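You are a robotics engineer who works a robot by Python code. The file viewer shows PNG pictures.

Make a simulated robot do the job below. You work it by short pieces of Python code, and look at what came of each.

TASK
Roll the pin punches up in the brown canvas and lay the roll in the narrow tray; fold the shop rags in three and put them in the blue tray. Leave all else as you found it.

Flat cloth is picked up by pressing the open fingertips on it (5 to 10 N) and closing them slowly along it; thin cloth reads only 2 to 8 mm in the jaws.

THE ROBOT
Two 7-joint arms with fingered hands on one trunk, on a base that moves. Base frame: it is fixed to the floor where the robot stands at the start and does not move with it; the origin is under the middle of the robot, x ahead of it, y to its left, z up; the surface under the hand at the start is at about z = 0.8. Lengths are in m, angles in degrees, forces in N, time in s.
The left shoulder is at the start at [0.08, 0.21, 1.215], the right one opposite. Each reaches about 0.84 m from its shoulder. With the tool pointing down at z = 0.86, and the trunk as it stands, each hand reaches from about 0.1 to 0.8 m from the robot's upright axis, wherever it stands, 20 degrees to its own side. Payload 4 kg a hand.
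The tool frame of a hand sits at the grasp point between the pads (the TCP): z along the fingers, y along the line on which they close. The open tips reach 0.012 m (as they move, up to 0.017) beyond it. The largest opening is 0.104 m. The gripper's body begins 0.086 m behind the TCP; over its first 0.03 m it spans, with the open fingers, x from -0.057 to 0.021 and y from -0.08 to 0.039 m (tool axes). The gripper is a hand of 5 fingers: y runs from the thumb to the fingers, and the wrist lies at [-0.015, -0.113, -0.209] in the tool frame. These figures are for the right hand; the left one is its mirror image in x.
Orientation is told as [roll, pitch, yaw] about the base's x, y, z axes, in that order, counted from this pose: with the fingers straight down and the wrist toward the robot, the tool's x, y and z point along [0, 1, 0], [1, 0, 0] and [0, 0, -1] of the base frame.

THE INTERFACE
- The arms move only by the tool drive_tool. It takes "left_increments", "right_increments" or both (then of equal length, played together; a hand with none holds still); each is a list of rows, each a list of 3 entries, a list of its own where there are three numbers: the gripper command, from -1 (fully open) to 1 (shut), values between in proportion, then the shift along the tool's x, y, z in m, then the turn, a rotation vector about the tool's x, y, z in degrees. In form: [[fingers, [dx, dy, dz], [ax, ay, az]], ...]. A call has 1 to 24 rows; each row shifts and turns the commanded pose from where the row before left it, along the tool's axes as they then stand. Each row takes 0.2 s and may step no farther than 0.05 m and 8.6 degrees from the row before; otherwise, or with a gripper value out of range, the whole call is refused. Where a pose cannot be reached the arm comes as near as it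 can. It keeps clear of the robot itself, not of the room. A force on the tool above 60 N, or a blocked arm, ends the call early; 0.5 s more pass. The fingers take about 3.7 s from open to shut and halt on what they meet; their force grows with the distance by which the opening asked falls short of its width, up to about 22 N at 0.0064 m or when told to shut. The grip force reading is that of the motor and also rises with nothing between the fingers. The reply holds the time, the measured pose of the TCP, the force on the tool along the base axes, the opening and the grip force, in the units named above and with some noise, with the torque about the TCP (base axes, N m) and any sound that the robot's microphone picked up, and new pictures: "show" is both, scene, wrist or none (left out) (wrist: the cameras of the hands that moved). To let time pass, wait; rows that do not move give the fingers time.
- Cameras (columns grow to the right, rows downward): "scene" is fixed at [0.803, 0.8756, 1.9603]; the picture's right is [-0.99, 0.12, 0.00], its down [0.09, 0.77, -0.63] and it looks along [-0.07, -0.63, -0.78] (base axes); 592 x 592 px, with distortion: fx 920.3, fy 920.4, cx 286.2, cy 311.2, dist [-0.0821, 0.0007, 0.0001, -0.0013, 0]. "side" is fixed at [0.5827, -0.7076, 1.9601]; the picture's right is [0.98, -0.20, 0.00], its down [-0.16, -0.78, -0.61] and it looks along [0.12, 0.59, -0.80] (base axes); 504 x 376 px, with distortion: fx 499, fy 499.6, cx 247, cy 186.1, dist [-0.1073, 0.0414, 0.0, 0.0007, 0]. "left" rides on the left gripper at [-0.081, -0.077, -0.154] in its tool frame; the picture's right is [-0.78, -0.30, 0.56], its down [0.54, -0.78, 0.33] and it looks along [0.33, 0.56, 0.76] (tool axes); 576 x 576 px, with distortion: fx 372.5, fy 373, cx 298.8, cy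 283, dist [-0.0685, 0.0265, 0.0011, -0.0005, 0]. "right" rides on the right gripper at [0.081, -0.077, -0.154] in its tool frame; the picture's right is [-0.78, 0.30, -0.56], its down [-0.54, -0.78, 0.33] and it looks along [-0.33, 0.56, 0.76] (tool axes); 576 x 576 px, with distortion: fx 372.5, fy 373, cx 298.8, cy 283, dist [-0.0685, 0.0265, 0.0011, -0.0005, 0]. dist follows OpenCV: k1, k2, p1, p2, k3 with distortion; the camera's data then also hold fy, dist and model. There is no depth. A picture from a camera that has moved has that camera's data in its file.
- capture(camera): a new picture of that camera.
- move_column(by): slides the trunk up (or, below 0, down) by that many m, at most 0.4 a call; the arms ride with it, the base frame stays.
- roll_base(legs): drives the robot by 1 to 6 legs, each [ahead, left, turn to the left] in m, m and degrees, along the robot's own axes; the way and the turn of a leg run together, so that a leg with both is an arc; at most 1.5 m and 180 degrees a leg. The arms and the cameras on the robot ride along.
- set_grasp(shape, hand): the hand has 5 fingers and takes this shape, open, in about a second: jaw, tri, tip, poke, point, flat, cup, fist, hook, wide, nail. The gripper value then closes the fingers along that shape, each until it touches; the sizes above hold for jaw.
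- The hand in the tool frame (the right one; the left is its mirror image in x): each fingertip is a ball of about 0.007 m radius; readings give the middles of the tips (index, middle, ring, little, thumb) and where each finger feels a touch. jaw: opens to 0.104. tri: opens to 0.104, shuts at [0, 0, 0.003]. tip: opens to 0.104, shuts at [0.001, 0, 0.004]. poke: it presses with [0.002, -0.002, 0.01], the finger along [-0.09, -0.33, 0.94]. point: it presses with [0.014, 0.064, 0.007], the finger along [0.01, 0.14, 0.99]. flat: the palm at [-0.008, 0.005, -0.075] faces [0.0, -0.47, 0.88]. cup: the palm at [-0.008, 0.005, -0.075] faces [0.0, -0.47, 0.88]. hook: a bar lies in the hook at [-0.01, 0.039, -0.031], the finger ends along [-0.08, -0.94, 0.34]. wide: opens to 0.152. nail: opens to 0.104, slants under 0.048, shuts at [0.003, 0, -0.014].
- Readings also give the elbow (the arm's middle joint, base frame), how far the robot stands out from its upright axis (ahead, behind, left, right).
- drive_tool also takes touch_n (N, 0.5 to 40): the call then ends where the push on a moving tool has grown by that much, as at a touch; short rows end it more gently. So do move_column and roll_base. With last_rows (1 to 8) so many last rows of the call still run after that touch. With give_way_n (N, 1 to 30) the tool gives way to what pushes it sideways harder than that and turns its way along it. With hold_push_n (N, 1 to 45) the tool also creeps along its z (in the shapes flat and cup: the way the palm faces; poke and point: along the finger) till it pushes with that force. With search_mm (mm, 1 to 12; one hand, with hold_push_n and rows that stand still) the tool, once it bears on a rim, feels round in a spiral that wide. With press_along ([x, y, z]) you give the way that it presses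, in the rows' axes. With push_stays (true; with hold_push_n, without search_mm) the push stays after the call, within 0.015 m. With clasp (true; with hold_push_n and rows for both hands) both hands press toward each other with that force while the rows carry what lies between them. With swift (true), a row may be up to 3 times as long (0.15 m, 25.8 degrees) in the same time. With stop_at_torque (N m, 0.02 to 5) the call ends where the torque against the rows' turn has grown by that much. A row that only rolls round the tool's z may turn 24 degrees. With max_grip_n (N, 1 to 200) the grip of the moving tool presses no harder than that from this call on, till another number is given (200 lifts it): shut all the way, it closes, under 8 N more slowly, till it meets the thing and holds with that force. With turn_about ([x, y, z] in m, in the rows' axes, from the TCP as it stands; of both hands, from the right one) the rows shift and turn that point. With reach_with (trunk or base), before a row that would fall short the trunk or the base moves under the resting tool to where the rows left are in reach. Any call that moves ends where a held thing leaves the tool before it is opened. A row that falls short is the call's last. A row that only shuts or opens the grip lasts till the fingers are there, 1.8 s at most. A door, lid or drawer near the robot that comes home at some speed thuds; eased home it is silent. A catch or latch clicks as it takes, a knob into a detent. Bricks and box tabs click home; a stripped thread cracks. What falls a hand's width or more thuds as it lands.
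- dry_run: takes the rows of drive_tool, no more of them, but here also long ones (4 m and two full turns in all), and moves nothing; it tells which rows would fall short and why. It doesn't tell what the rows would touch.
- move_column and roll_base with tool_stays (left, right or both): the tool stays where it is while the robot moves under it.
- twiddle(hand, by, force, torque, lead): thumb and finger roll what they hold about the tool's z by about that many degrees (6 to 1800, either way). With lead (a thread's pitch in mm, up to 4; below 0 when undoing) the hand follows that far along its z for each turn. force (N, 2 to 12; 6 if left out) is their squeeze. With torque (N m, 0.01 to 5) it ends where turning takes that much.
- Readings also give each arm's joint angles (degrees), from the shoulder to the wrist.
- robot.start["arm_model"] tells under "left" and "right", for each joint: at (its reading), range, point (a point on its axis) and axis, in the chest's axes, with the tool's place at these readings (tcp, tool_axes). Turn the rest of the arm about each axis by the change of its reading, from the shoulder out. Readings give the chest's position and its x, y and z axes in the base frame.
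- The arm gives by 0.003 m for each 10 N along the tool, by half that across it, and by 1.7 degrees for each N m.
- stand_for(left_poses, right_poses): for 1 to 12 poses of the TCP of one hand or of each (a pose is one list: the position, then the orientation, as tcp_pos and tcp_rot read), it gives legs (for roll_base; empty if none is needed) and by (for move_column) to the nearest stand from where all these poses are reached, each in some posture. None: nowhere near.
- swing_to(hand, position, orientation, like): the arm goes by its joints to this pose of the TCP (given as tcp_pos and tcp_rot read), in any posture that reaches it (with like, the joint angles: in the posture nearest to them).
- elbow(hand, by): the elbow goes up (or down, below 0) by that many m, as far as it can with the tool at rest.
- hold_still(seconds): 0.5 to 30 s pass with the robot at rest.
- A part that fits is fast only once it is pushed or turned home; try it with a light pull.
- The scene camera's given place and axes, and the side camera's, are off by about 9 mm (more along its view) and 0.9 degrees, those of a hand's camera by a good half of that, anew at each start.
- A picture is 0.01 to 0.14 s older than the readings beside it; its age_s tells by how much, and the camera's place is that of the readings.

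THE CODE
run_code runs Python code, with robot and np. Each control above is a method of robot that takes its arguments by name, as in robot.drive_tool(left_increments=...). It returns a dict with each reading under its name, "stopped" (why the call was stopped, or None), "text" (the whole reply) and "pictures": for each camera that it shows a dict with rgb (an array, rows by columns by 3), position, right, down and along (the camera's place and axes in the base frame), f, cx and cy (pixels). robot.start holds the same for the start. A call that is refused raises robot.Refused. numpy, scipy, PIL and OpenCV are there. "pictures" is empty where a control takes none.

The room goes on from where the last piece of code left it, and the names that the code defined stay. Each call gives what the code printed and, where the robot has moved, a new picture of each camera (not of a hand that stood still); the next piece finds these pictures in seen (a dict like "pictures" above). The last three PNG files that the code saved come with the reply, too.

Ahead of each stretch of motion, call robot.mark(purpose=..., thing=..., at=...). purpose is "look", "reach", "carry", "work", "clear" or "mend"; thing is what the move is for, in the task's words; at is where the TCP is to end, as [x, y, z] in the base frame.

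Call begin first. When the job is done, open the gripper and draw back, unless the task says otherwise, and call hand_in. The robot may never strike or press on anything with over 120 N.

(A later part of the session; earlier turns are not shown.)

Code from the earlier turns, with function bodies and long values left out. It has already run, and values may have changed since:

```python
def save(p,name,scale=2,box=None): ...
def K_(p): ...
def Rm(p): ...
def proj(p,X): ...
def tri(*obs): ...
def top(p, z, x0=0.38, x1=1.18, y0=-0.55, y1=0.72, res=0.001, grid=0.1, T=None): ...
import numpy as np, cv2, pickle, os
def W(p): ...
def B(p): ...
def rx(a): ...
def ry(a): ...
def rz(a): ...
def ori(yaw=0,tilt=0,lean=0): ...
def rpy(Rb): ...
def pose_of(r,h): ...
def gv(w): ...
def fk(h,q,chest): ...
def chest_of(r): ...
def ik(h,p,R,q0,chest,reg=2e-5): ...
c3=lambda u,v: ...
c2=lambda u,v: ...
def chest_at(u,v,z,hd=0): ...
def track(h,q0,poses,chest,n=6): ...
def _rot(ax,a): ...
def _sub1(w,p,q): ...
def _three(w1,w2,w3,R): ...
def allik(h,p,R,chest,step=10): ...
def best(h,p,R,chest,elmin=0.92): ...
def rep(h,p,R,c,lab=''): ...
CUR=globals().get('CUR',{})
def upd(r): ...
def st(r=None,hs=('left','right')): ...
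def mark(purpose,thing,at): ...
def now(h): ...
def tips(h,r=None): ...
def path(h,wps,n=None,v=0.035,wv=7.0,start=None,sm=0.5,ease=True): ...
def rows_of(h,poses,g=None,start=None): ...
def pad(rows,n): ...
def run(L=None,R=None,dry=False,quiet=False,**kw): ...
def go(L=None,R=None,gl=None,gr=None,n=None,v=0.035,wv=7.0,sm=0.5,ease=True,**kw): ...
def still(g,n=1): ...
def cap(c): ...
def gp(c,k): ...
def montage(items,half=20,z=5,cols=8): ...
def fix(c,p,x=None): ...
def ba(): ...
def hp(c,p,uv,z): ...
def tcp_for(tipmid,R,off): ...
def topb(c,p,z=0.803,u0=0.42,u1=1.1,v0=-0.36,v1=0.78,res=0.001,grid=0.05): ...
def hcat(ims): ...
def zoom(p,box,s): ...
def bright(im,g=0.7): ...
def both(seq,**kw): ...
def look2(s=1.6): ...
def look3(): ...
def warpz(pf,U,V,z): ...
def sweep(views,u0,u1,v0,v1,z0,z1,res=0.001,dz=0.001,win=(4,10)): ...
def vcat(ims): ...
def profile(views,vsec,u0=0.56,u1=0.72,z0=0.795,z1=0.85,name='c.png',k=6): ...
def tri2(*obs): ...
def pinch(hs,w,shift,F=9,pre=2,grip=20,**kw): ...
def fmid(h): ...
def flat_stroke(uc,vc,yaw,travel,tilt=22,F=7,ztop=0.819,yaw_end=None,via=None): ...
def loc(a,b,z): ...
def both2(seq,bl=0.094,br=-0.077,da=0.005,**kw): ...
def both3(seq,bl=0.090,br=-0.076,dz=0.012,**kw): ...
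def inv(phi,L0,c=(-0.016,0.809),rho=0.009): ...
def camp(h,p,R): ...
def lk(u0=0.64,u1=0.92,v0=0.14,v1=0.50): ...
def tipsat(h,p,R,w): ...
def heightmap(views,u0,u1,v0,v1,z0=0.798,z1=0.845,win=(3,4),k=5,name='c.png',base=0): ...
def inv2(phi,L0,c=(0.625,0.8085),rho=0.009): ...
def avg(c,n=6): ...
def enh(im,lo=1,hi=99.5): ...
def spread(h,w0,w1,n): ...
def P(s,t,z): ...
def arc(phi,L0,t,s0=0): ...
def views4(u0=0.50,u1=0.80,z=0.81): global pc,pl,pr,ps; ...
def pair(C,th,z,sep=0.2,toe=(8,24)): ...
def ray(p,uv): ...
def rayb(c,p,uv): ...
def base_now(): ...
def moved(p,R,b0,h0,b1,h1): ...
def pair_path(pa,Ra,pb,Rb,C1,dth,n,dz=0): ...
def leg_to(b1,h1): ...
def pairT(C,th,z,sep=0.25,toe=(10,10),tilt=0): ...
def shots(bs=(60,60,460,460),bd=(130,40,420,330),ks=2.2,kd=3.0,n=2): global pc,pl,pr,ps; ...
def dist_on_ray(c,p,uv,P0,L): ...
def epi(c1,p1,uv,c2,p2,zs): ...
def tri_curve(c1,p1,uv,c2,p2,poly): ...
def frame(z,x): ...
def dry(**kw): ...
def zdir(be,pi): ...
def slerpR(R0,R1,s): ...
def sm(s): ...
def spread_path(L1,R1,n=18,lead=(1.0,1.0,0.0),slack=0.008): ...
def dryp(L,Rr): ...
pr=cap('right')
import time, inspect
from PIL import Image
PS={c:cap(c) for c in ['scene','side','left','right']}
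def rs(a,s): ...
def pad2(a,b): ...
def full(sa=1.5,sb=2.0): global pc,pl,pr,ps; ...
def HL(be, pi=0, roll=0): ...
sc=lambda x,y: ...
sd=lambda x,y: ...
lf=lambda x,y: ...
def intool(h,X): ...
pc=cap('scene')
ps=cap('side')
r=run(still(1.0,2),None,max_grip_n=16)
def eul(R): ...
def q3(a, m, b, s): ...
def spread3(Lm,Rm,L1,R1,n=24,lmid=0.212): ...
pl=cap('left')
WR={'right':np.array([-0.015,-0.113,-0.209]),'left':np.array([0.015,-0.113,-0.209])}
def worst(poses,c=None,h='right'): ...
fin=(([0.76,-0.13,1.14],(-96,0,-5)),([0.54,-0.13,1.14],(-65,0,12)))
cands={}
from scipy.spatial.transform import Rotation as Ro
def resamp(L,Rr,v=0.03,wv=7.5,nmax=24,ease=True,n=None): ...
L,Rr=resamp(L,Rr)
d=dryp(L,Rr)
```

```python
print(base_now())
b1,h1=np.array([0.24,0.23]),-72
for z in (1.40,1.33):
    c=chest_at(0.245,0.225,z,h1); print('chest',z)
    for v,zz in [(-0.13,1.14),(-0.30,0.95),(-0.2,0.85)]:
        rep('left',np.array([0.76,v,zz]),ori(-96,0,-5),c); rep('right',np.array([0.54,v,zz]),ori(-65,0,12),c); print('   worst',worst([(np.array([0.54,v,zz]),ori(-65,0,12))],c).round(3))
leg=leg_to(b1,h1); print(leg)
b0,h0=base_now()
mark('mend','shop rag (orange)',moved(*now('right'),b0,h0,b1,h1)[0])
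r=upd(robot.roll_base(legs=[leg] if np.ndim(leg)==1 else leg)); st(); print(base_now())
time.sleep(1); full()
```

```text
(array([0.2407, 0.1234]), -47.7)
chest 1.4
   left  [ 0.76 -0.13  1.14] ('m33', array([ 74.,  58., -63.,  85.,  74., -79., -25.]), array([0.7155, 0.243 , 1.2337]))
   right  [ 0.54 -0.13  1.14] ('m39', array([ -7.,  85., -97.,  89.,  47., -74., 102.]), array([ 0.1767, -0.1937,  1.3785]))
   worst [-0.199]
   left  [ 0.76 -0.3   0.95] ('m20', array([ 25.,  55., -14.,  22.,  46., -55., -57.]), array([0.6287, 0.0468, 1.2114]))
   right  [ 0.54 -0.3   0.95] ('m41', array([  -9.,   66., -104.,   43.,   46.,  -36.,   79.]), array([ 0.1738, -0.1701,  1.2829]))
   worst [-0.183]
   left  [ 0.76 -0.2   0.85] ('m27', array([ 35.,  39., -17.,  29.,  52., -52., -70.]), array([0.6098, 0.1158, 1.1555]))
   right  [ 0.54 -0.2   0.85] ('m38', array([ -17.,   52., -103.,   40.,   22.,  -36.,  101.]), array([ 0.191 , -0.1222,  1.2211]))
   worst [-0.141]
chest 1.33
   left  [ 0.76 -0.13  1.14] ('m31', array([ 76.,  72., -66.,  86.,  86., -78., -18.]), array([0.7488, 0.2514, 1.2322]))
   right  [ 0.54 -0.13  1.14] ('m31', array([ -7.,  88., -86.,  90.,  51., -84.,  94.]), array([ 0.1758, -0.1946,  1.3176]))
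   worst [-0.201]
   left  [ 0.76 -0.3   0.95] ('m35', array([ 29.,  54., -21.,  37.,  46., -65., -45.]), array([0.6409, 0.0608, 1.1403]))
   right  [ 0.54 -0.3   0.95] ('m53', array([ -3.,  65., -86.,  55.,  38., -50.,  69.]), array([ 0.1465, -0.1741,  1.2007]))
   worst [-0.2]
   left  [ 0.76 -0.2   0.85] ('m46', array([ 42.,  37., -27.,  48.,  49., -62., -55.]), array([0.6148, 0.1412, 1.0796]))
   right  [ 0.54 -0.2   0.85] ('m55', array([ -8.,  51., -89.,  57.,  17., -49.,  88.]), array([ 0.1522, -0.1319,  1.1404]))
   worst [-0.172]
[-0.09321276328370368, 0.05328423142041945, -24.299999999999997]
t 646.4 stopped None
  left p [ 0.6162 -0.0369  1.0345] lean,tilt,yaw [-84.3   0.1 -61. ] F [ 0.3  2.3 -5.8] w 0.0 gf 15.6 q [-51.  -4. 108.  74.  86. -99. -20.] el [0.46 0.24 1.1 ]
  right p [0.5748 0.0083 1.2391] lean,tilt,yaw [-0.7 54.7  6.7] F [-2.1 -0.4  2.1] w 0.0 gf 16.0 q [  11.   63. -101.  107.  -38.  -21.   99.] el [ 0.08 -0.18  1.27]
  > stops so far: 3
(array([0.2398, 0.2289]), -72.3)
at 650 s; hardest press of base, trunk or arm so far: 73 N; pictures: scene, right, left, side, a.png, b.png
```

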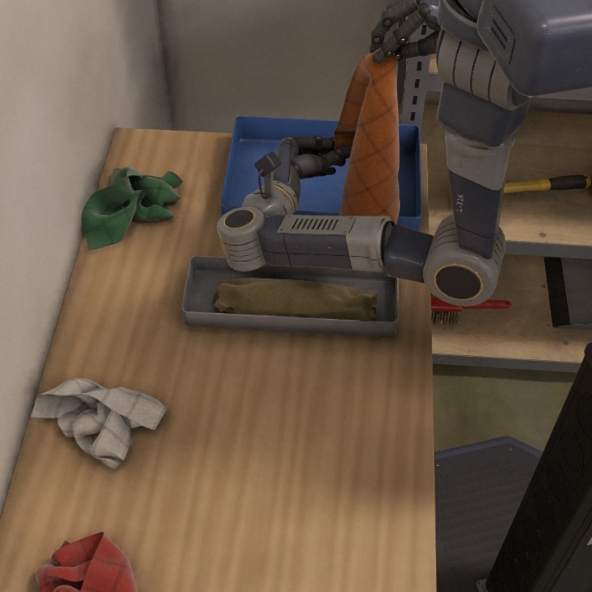

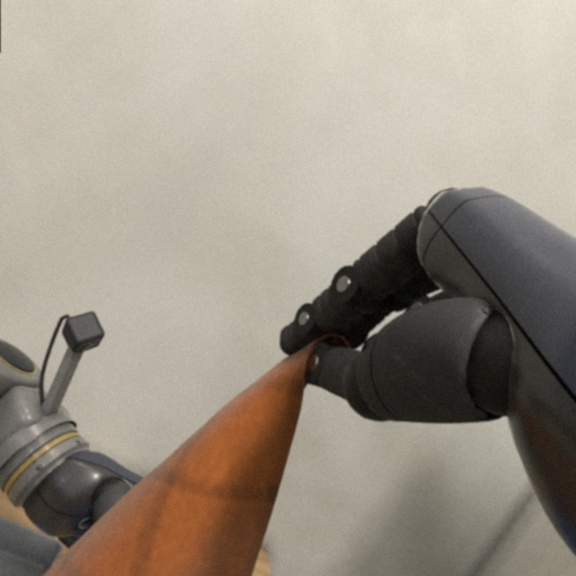

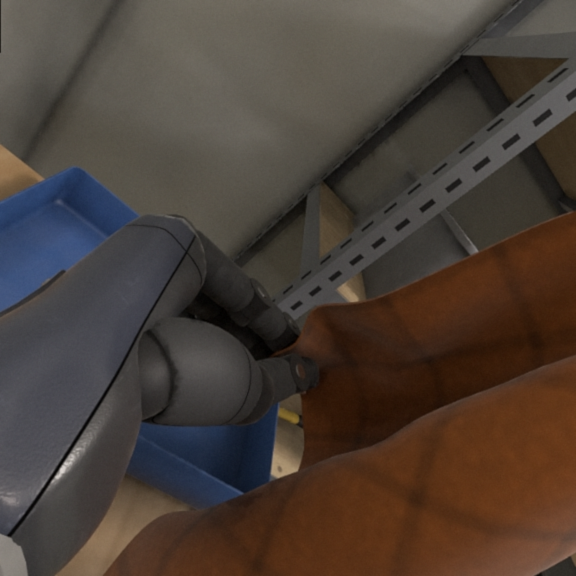

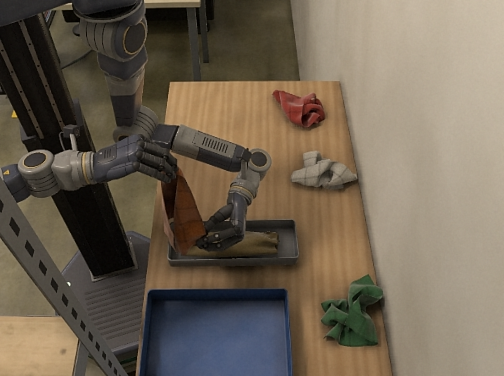

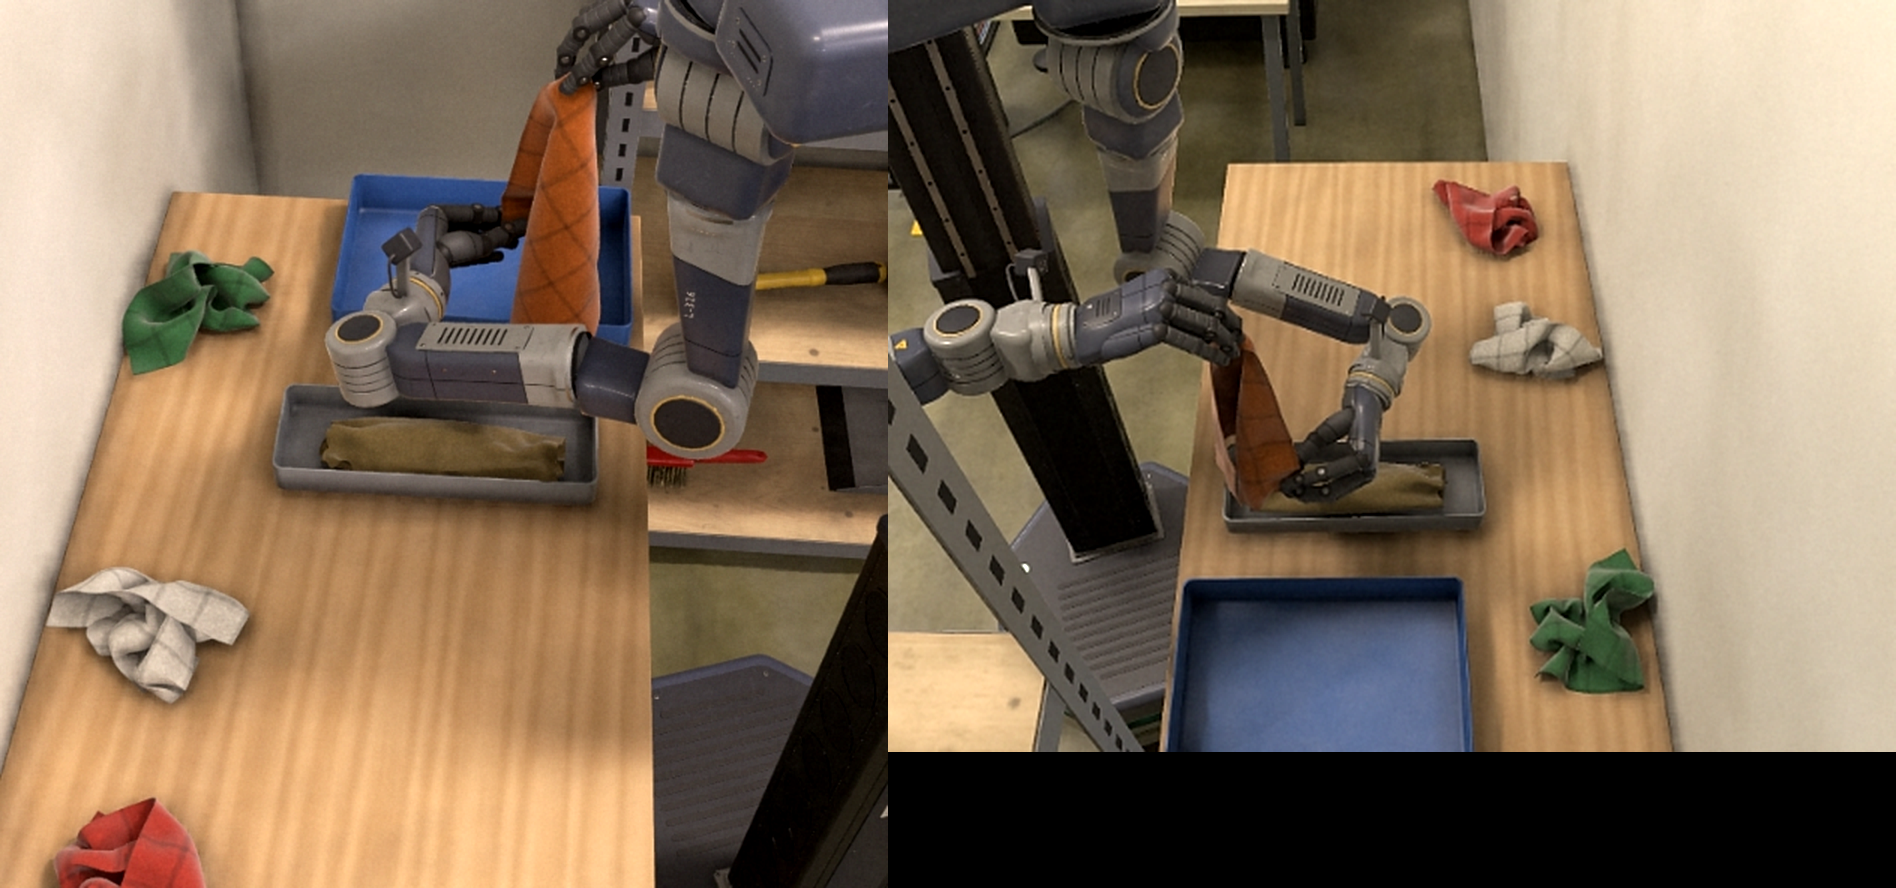

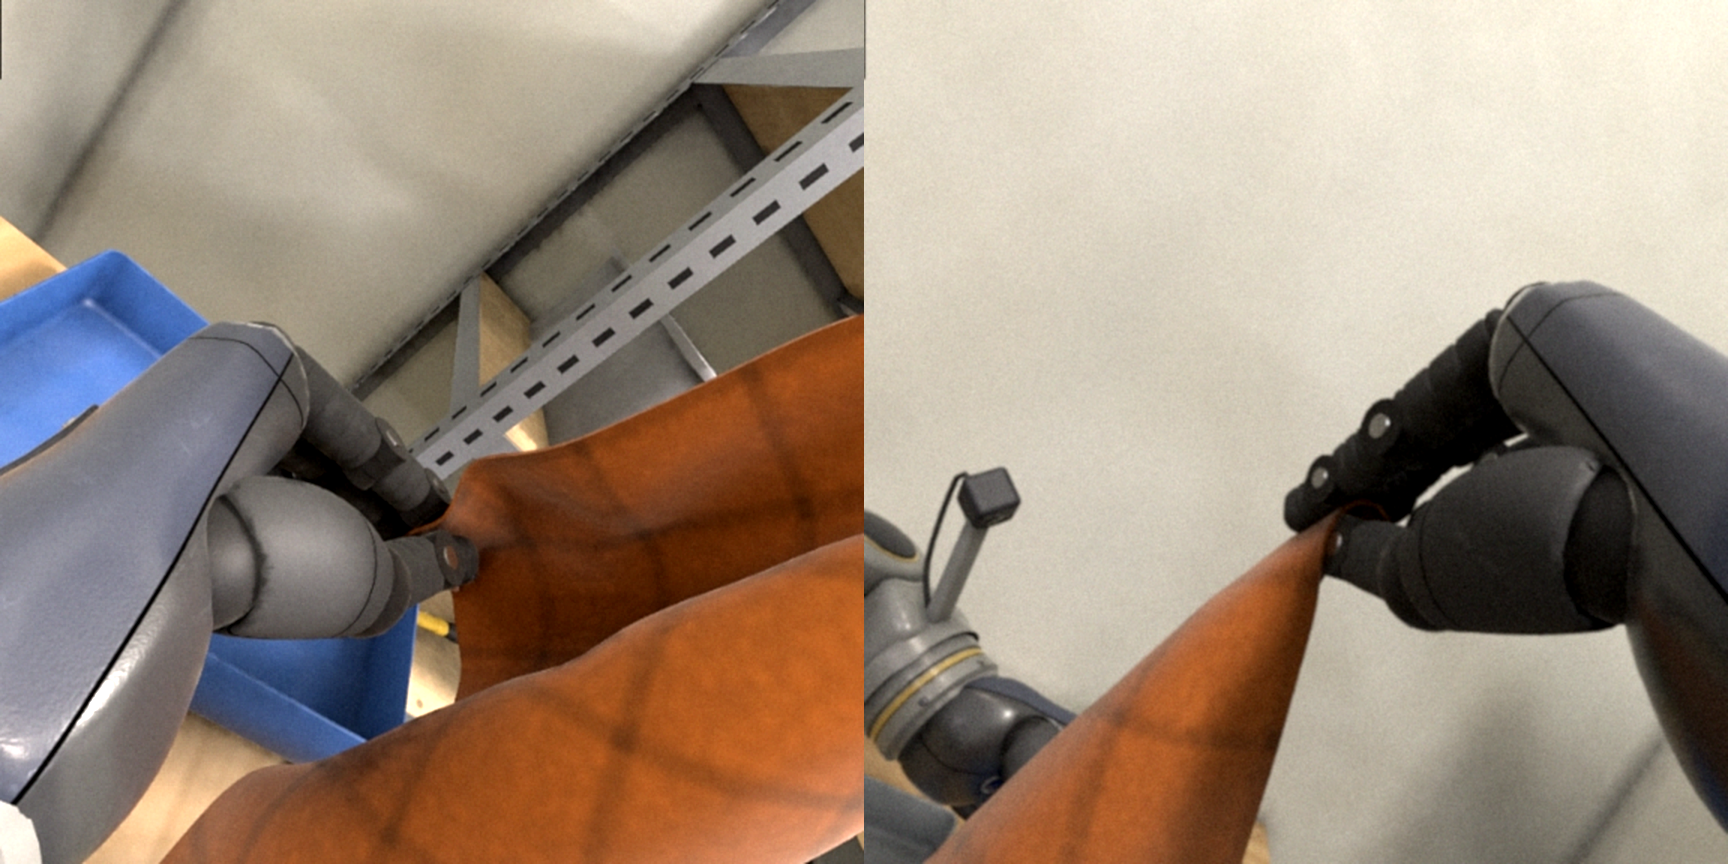

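```python
fin=(([0.758,-0.13,1.14],(-94,0,-6)),([0.538,-0.13,1.14],(-80,0,6)))
cands={}
for k,(Lm,Rm_) in enumerate([(([0.70,-0.09,1.085],(-72,0,-45)),([0.555,-0.06,1.21],(-38,27,3))),
              (([0.68,-0.11,1.08],(-55,0,-50)),([0.555,-0.07,1.22],(-38,27,3))),
              (([0.67,-0.12,1.08],(-45,0,-55)),([0.555,-0.07,1.22],(-38,27,3)))]):
    L,Rr=resamp(*spread3(Lm,Rm_,*fin,lmid=0.2,n=100),wv=6.5,v=0.02); cands[k]=(L,Rr); print(k,dryp(L,Rr)[:150]); print('  ',worst(Rr).min().round(3))
```

```text
rows 17 load 0.96
0 OK
   -0.212
rows 19 load 0.94
1 OK
   -0.212
rows 20 load 0.98
2 OK
   -0.212
at 654 s; hardest press of base, trunk or arm so far: 73 N; pictures: scene, side
```

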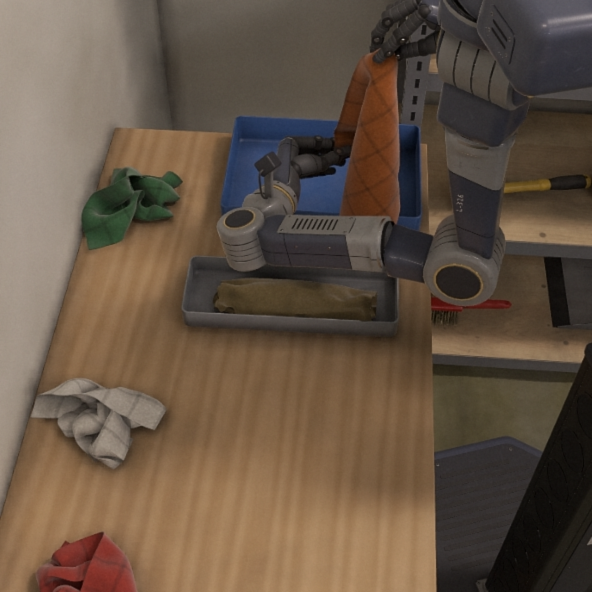

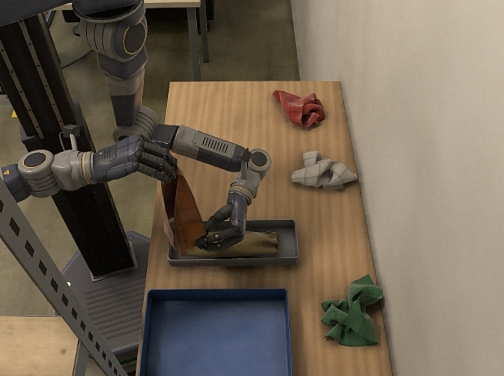

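```python
for k in (0,1):
    L,Rr=cands[k]; print(k,dryp(L+[(np.array([0.758,-0.27,1.07]),ori(-94,20,-6)),(np.array([0.758,-0.29,0.95]),ori(-94,20,-6))],Rr+[(np.array([0.538,-0.27,1.07]),ori(-80,20,6)),(np.array([0.538,-0.29,0.95]),ori(-80,20,6))])[:200])
hcat([enh(zoom(PS['scene'],(370,0,470,150),5)),enh(zoom(ps,(0,170,160,376),4)),enh(zoom(pl,(330,40,576,300),3))]).save('c.png')
```

```text
0 left hand would fall short: row 18, 19 (row 18: joint 1, 2 at its end (1 is at the shoulder); short by 0.08 m and 10.0 degrees; another posture of the arm reaches the last pose; with reach_with the ro
1 OK
at 657 s; hardest press of base, trunk or arm so far: 73 N; pictures: scene, side, c.png
```

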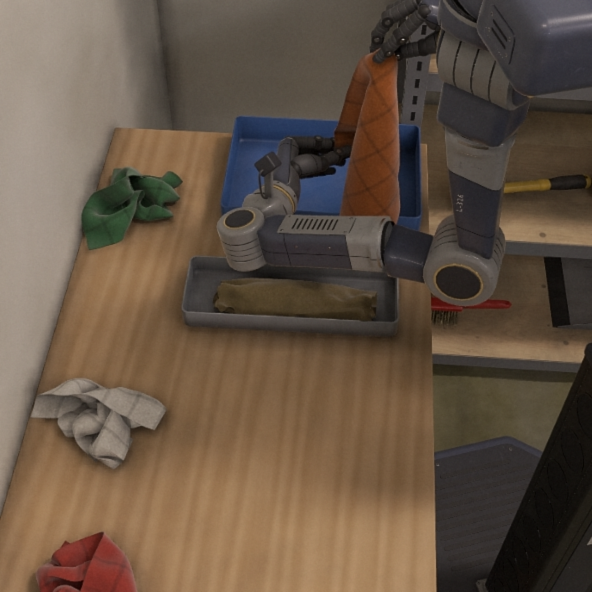

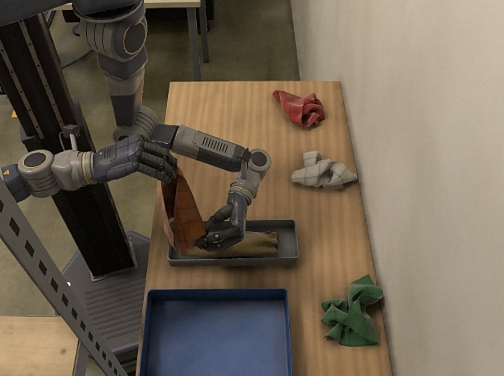

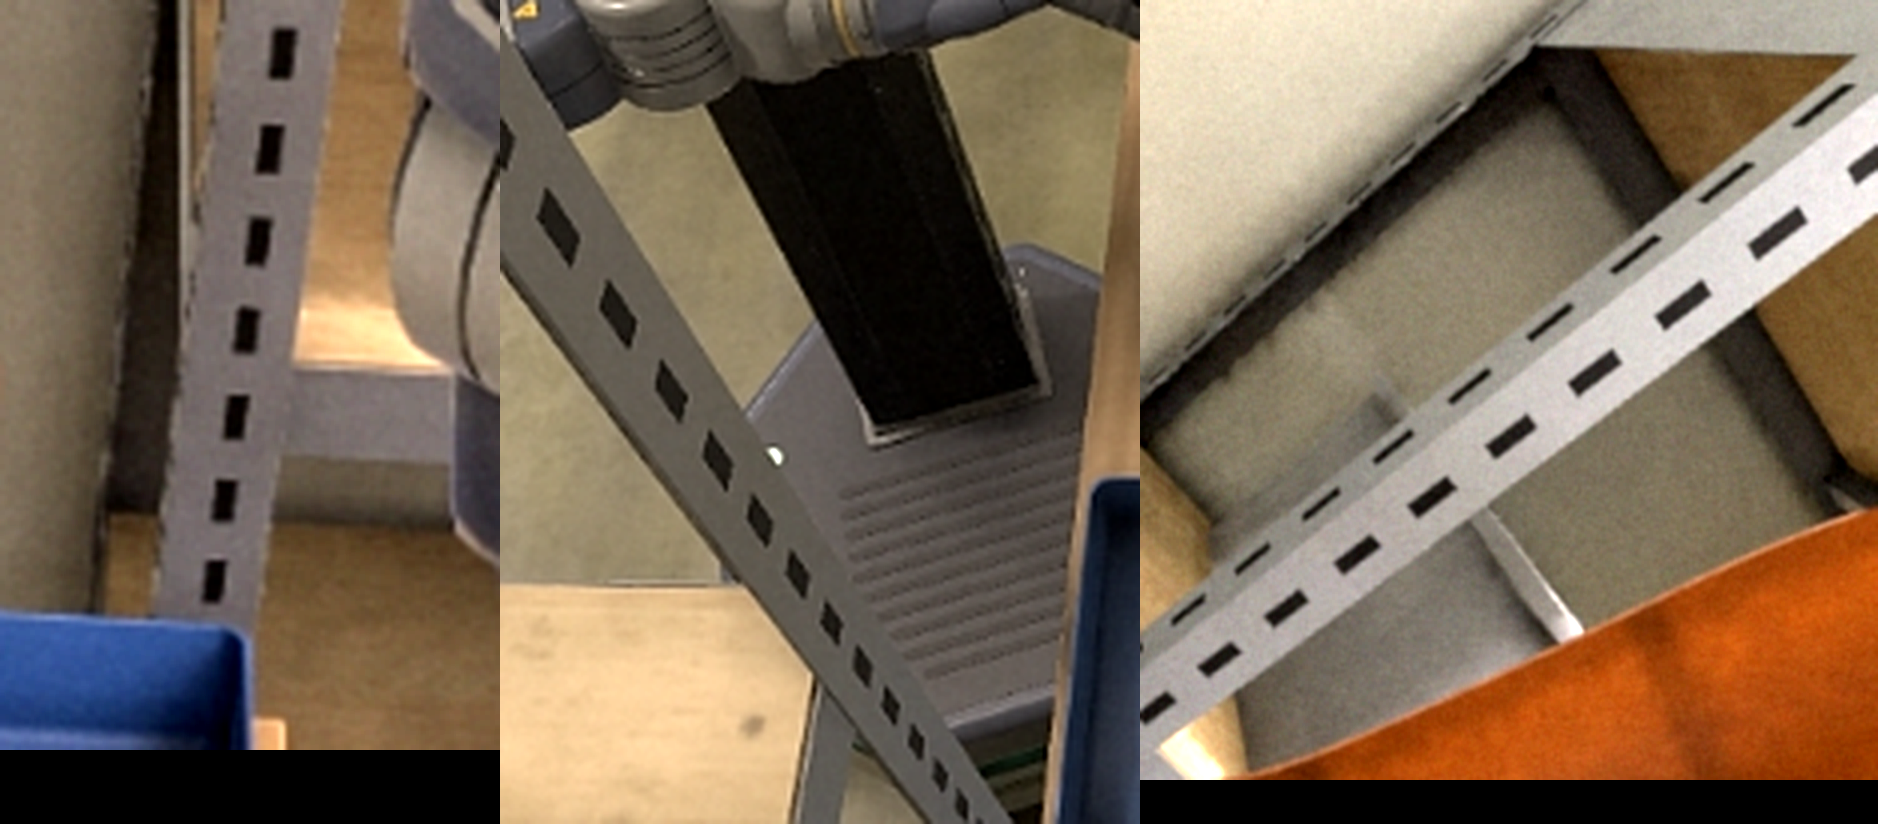

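```python
def vline(obs):
    A_=[];b_=[]
    for c_,p_,uv in obs:
        o,d=rayb(c_,p_,uv); n_=np.array([-d[1],d[0]]); n_/=np.linalg.norm(n_); A_.append(n_); b_.append(n_@o[:2])
    x,res,_,_=np.linalg.lstsq(np.array(A_),np.array(b_),rcond=None); return x,(np.array(A_)@x-b_).round(4)
print('post corner +u,+v',vline([('scene',PS['scene'],(370+222/5,0)),('scene',PS['scene'],(370+156/5,600/5)),('side',ps,(0,170+35/4)),('side',ps,(510/4,170+820/4)),('left',pl,(330+730/3,40+100/3))]))
L,Rr=cands[1]
mark('work','shop rag (orange)',L[-1][0])
r=run(rows_of('left',L),rows_of('right',Rr)); assert r['stopped'] is None
time.sleep(1.5); full()
```

```text
post corner +u,+v (array([ 0.5042, -0.3494]), array([-0.0006,  0.001 , -0.0002,  0.0003,  0.0003]))
t 662.5 stopped None
  left p [ 0.7565 -0.1317  1.1399] lean,tilt,yaw [ -6.   -0.2 -94.1] F [-5.2  1.4 -0.6] w 0.0 gf 16.5 q [-103.  -61.  112.   87.   77.  -75.  -20.] el [0.72 0.25 1.25]
  right p [ 0.5397 -0.1297  1.1404] lean,tilt,yaw [  6.3  -0.1 -80.1] F [ 6.1 -0.5  0.9] w 0.0 gf 16.2 q [-17.  75. -83.  81.  36. -97. 102.] el [ 0.22 -0.16  1.32]
  > stops so far: 3
at 664 s; hardest press of base, trunk or arm so far: 73 N; pictures: scene, right, left, side, a.png, b.png
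```

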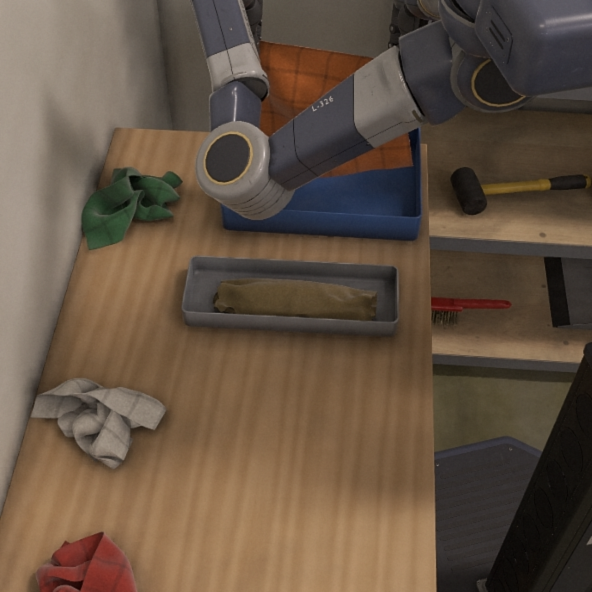

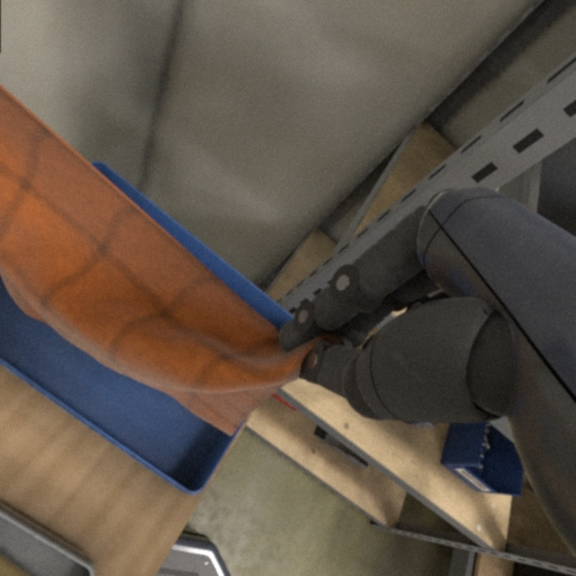

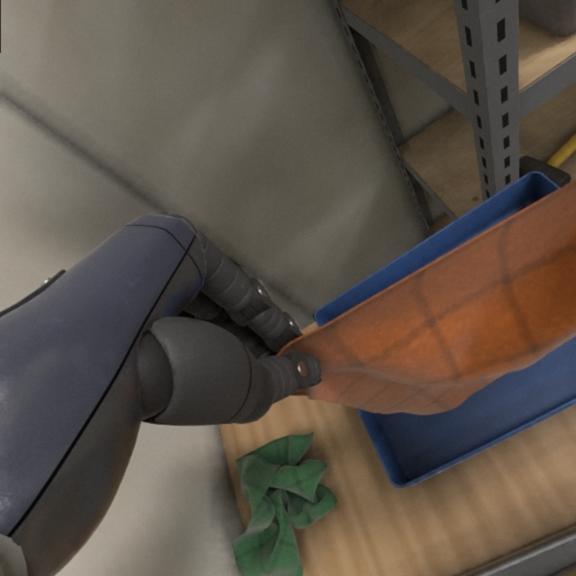

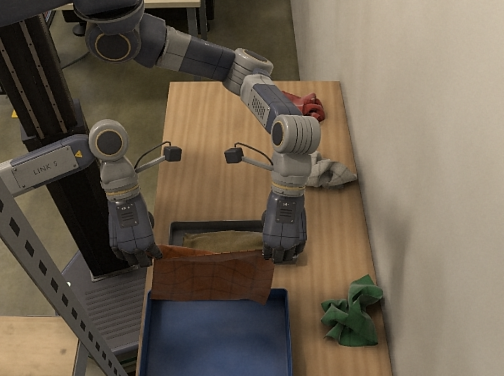

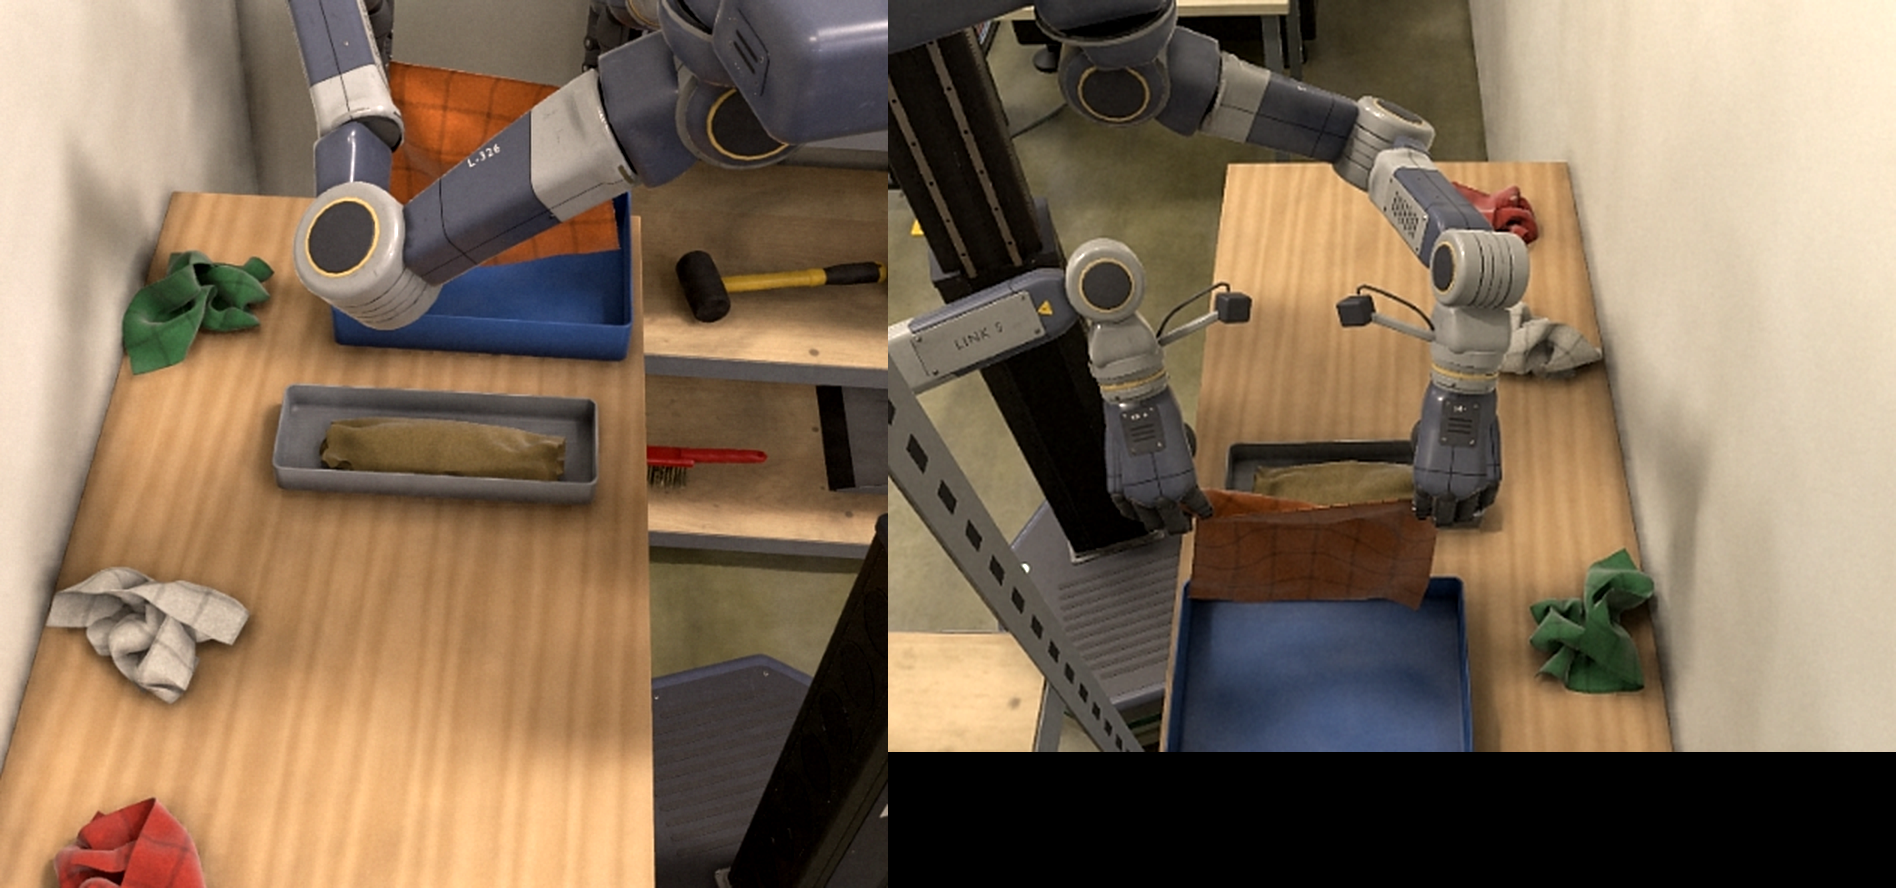

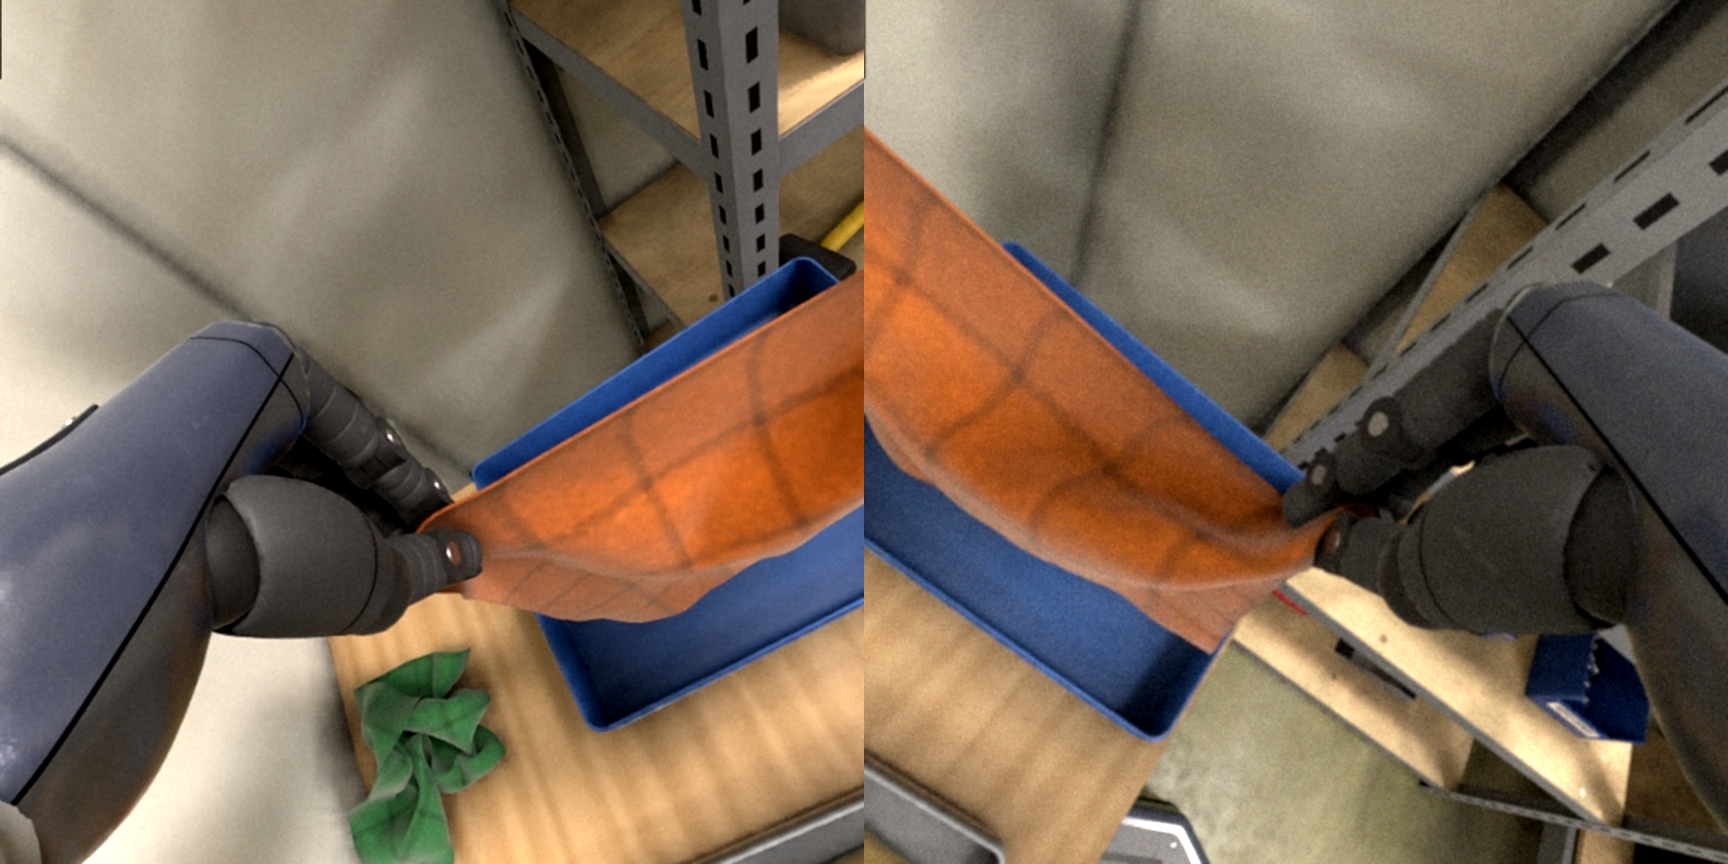

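```python
ps=avg('side',4)
hcat([enh(zoom(pr,(190,240,400,450),4)),enh(zoom(ps,(120,225,320,320),5))]).save('c.png')
print(CUR['right_fingertips'],CUR['left_fingertips']); print([ (k,CUR[k]) for k in CUR if 'touch' in k])
```

```text
[[0.0101, 0.0024, 0.0038], [-0.0109, 0.0037, 0.0064], [-0.0273, 0.0002, 0.0015], [-0.0427, 0.0021, -0.0122], [-0.0012, -0.0048, 0.0027]] [[-0.0016, 0.0056, 0.0039], [0.012, -0.0007, 0.0039], [0.0267, -0.0002, -0.0002], [0.0438, 0.0012, -0.0116], [-0.0023, -0.0066, 0.0039]]
[('right_touch', [None, None, None, None, [0.0023, -0.0094, 0.012]]), ('left_touch', [None, None, None, None, [-0.0042, -0.0089, 0.0124]])]
at 664 s; hardest press of base, trunk or arm so far: 73 N; pictures: c.png
```

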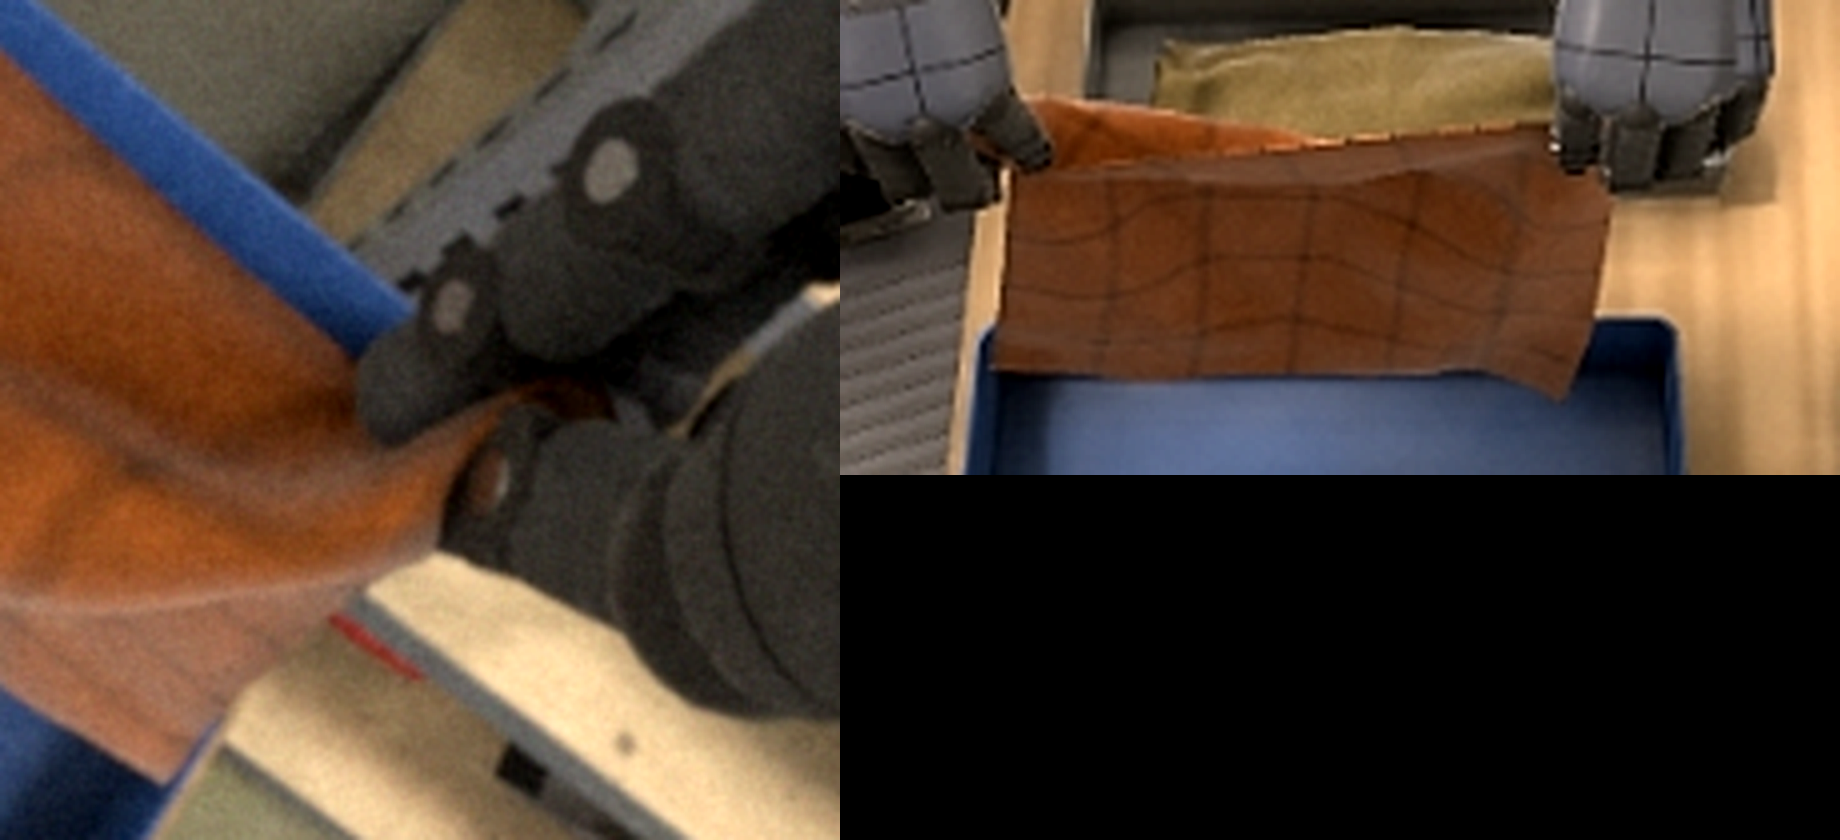

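```python
print('C',tri2(('side',ps,(151,298.6)),('right',pr,(231,435.75)),('scene',pc,(412.7,166))))
for z in (0.885,0.895,0.905): print('D',hp('side',ps,(264.6,305.4),z).round(3),'mid',hp('side',ps,(210.5,300),z).round(3),hp('scene',pc,(322,178),z).round(3),hp('scene',pc,(365,170),z).round(3))
print('top R',tri_curve('right',pr,(279,330),'side',ps,[(160,259),(200,256)]) if False else '')
for z in (0.2,0.3):
    print('base',z,[hp('side',ps,uv,z).round(2) for uv in [(108,352),(140,340),(130,232),(62,275)]],[hp('scene',pc,uv,z).round(2) for uv in [(507,437),(437,452)]])
print('tray rim',[hp('side',ps,uv,0.858).round(3) for uv in [(148,290),(287,289)]],[hp('scene',PS['scene'],uv,0.858).round(3) for uv in [(236,117),(420,126)]],[hp('scene',pc,uv,0.858).round(3) for uv in [(222,209),(420,217)]])
```

```text
C (array([ 0.4977, -0.125 ,  0.9252]), [0.0022, 0.001, 0.0018])
D [ 0.758 -0.13   0.885] mid [ 0.632 -0.114  0.885] [ 0.646 -0.13   0.885] [ 0.573 -0.155  0.885]
D [ 0.758 -0.135  0.895] mid [ 0.633 -0.118  0.895] [ 0.646 -0.119  0.895] [ 0.573 -0.144  0.895]
D [ 0.757 -0.139  0.905] mid [ 0.634 -0.123  0.905] [ 0.645 -0.109  0.905] [ 0.574 -0.133  0.905]
top R 
base 0.2 [array([ 0.22, -0.  ,  0.2 ]), array([0.33, 0.04, 0.2 ]), array([0.25, 0.51, 0.2 ]), array([-0.01,  0.31,  0.2 ])] [array([ 0.21, -0.06,  0.2 ]), array([ 0.37, -0.01,  0.2 ])]
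base 0.3 [array([ 0.25, -0.03,  0.3 ]), array([0.35, 0.01, 0.3 ]), array([0.27, 0.45, 0.3 ]), array([0.03, 0.26, 0.3 ])] [array([0.23, 0.01, 0.3 ]), array([0.38, 0.05, 0.3 ])]
tray rim [array([ 0.478, -0.072,  0.858]), array([ 0.816, -0.077,  0.858])] [array([ 0.812, -0.313,  0.858]), array([ 0.471, -0.31 ,  0.858])] [array([ 0.812, -0.072,  0.858]), array([ 0.478, -0.075,  0.858])]
at 664 s; hardest press of base, trunk or arm so far: 73 N; pictures: none, as the robot has not moved
```

```python
from PIL import ImageDraw
def simz(traj,c=0.022,Lh=0.25,N=24,mu=0.6,mus=0.8,th=0.003,walls=None,release=True,step=0.002,snap=None,X0=None):
    """traj: list of (x,z,ang) of the pinch; ang: direction in which the cloth leaves, 0=down, + toward +x. floor z=0"""
    h=Lh/(N-1); kb=c**3/h; ks=60/h; kc=h*3e4/3; 
    x,z,a=traj[0]; X=np.array([[x,z-h*i] for i in range(N)]) if X0 is None else X0.copy()
    P=[np.array(traj[0],float)]
    for q in traj[1:]:
        q=np.array(q,float); p0=P[-1]; n=max(1,int(np.linalg.norm((q-p0)[:2])/step),int(abs(q[2]-p0[2])/3))
        P+=[p0+(q-p0)*(i+1)/n for i in range(n)]
    if release: P+=[None]*70
    idx=np.arange(N); out=[]; fr=[]
    I,J=np.meshgrid(idx,idx[:-1],indexing='ij'); ok=(J<I-2)|(J>I+1)
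    def contacts(X):
        C=[]
        for i in np.where(X[:,1]<th/2)[0]: C.append(([i],[1.0],np.array([0,1.0]),th/2-X[i,1],mu))
        if walls:
            for xw,s,hw in walls:
                for i in np.where(((X[:,0]-xw)*s<0)&(X[:,1]<hw)&((X[:,0]-xw)*s>-0.005))[0]: C.append(([i],[1.0],np.array([s,0.0]),-(X[i,0]-xw)*s,mu))
        E=X[1:]-X[:-1]; D=X[:,None]-X[None,:-1]; t=np.clip((D*E).sum(2)/(E*E).sum(1),0,1); V=D-t[...,None]*E; d=np.linalg.norm(V,axis=2); d[~ok]=9
        for i in np.where(d.min(1)<th)[0]:
            j=d[i].argmin(); C.append(([i,j,j+1],[1.0,t[i,j]-1,-t[i,j]],V[i,j]/max(d[i,j],1e-9),th-d[i,j],mus))
        return C
    for k,p in enumerate(P):
        Xp=X.copy(); dmp=h*(25 if p is not None else 150)
        for it in range(12 if p is not None else 6):
            g_=np.zeros((N,2)); H=np.eye(2*N)*dmp; g_+=dmp*(X-Xp); g_[:,1]+=h
            E=X[1:]-X[:-1]; l=np.linalg.norm(E,axis=1); T=E/l[:,None]; Nn=np.c_[-T[:,1],T[:,0]]
            Js=np.zeros((N-1,N,2)); Js[idx[:-1],idx[:-1]]=-T; Js[idx[:-1],idx[1:]]=T; Js=Js.reshape(N-1,-1)
            Ja=np.zeros((N-1,N,2)); Ja[idx[:-1],idx[:-1]]=-Nn/l[:,None]; Ja[idx[:-1],idx[1:]]=Nn/l[:,None]; Ja=Ja.reshape(N-1,-1)
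            an=np.arctan2(T[:,0],-T[:,1]); dth=(np.diff(an)+np.pi)%(2*np.pi)-np.pi; Jb=Ja[1:]-Ja[:-1]
            g=g_.ravel()+ks*Js.T@(l-h)+kb*Jb.T@dth; H+=ks*Js.T@Js+kb*Jb.T@Jb+Ja.T@(Ja*(np.clip(ks*(l-h),0,0.5)*l)[:,None])
            if p is not None:
                g[:2]+=ks*(X[0]-p[:2]); H[0,0]+=ks; H[1,1]+=ks
                da=(an[0]-np.radians(p[2])+np.pi)%(2*np.pi)-np.pi; g+=2*kb*da*Ja[0]; H+=2*kb*np.outer(Ja[0],Ja[0])
            for ii,w,n_,pen,m in contacts(X):
                jn=np.zeros((N,2)); jn[ii]=np.outer(w,n_); jn=jn.ravel(); g-=kc*pen*jn; H+=kc*np.outer(jn,jn)
            for jt,Fm in fr:
                u=jt@(X-Xp).ravel(); kf=Fm/max(abs(u),2e-5); g+=kf*u*jt; H+=kf*np.outer(jt,jt)
            d=-np.linalg.solve(H,g); m=np.abs(d).max(); X=X+(d*min(1,0.0012/m)).reshape(N,2)
            if m<1e-5: break
        fr=[]
        for ii,w,n_,pen,m in contacts(X):
            jt=np.zeros((N,2)); jt[ii]=np.outer(w,[n_[1],-n_[0]]); fr.append((jt.ravel(),m*min(kc*pen,0.3)))
        out.append(X.copy())
    return out,P
def drawz(res,lab='',k=1500,every=14):
    out,P=res; im=Image.new('RGB',(400,430),'white'); d=ImageDraw.Draw(im); f=lambda q:(110+q[0]*k,410-q[1]*k)
    for x in (0,0.088): d.line([f((x,0)),f((x,0.26))],fill=(200,200,255))
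    d.line([f((-0.1,0)),f((0.2,0))],fill='black'); nh=sum(p is not None for p in P)
    for X in out[:nh:every]: d.line([f(q) for q in X],fill=(190,190,190))
    d.line([f(p) for p in P[:nh]],fill='green'); d.line([f(q) for q in out[nh-1]],fill='blue',width=2); d.line([f(q) for q in out[-1]],fill='red',width=2); d.text((5,5),lab,fill='black'); return im
t0=time.time(); ims=[]
tr=[(0,0.256,0),(0.02,0.246,0),(0.09,0.165,0),(0.0,0.10,0),(-0.005,0.085,0),(0.075,0.03,0)]
for c_ in (0.012,0.018,0.024,0.03): ims.append(drawz(simz(tr,c=c_),f'c {c_}'))
hcat(ims).save('c.png'); print(time.time()-t0)
```

```text
1.803279161453247
at 664 s; hardest press of base, trunk or arm so far: 73 N; pictures: c.png
```

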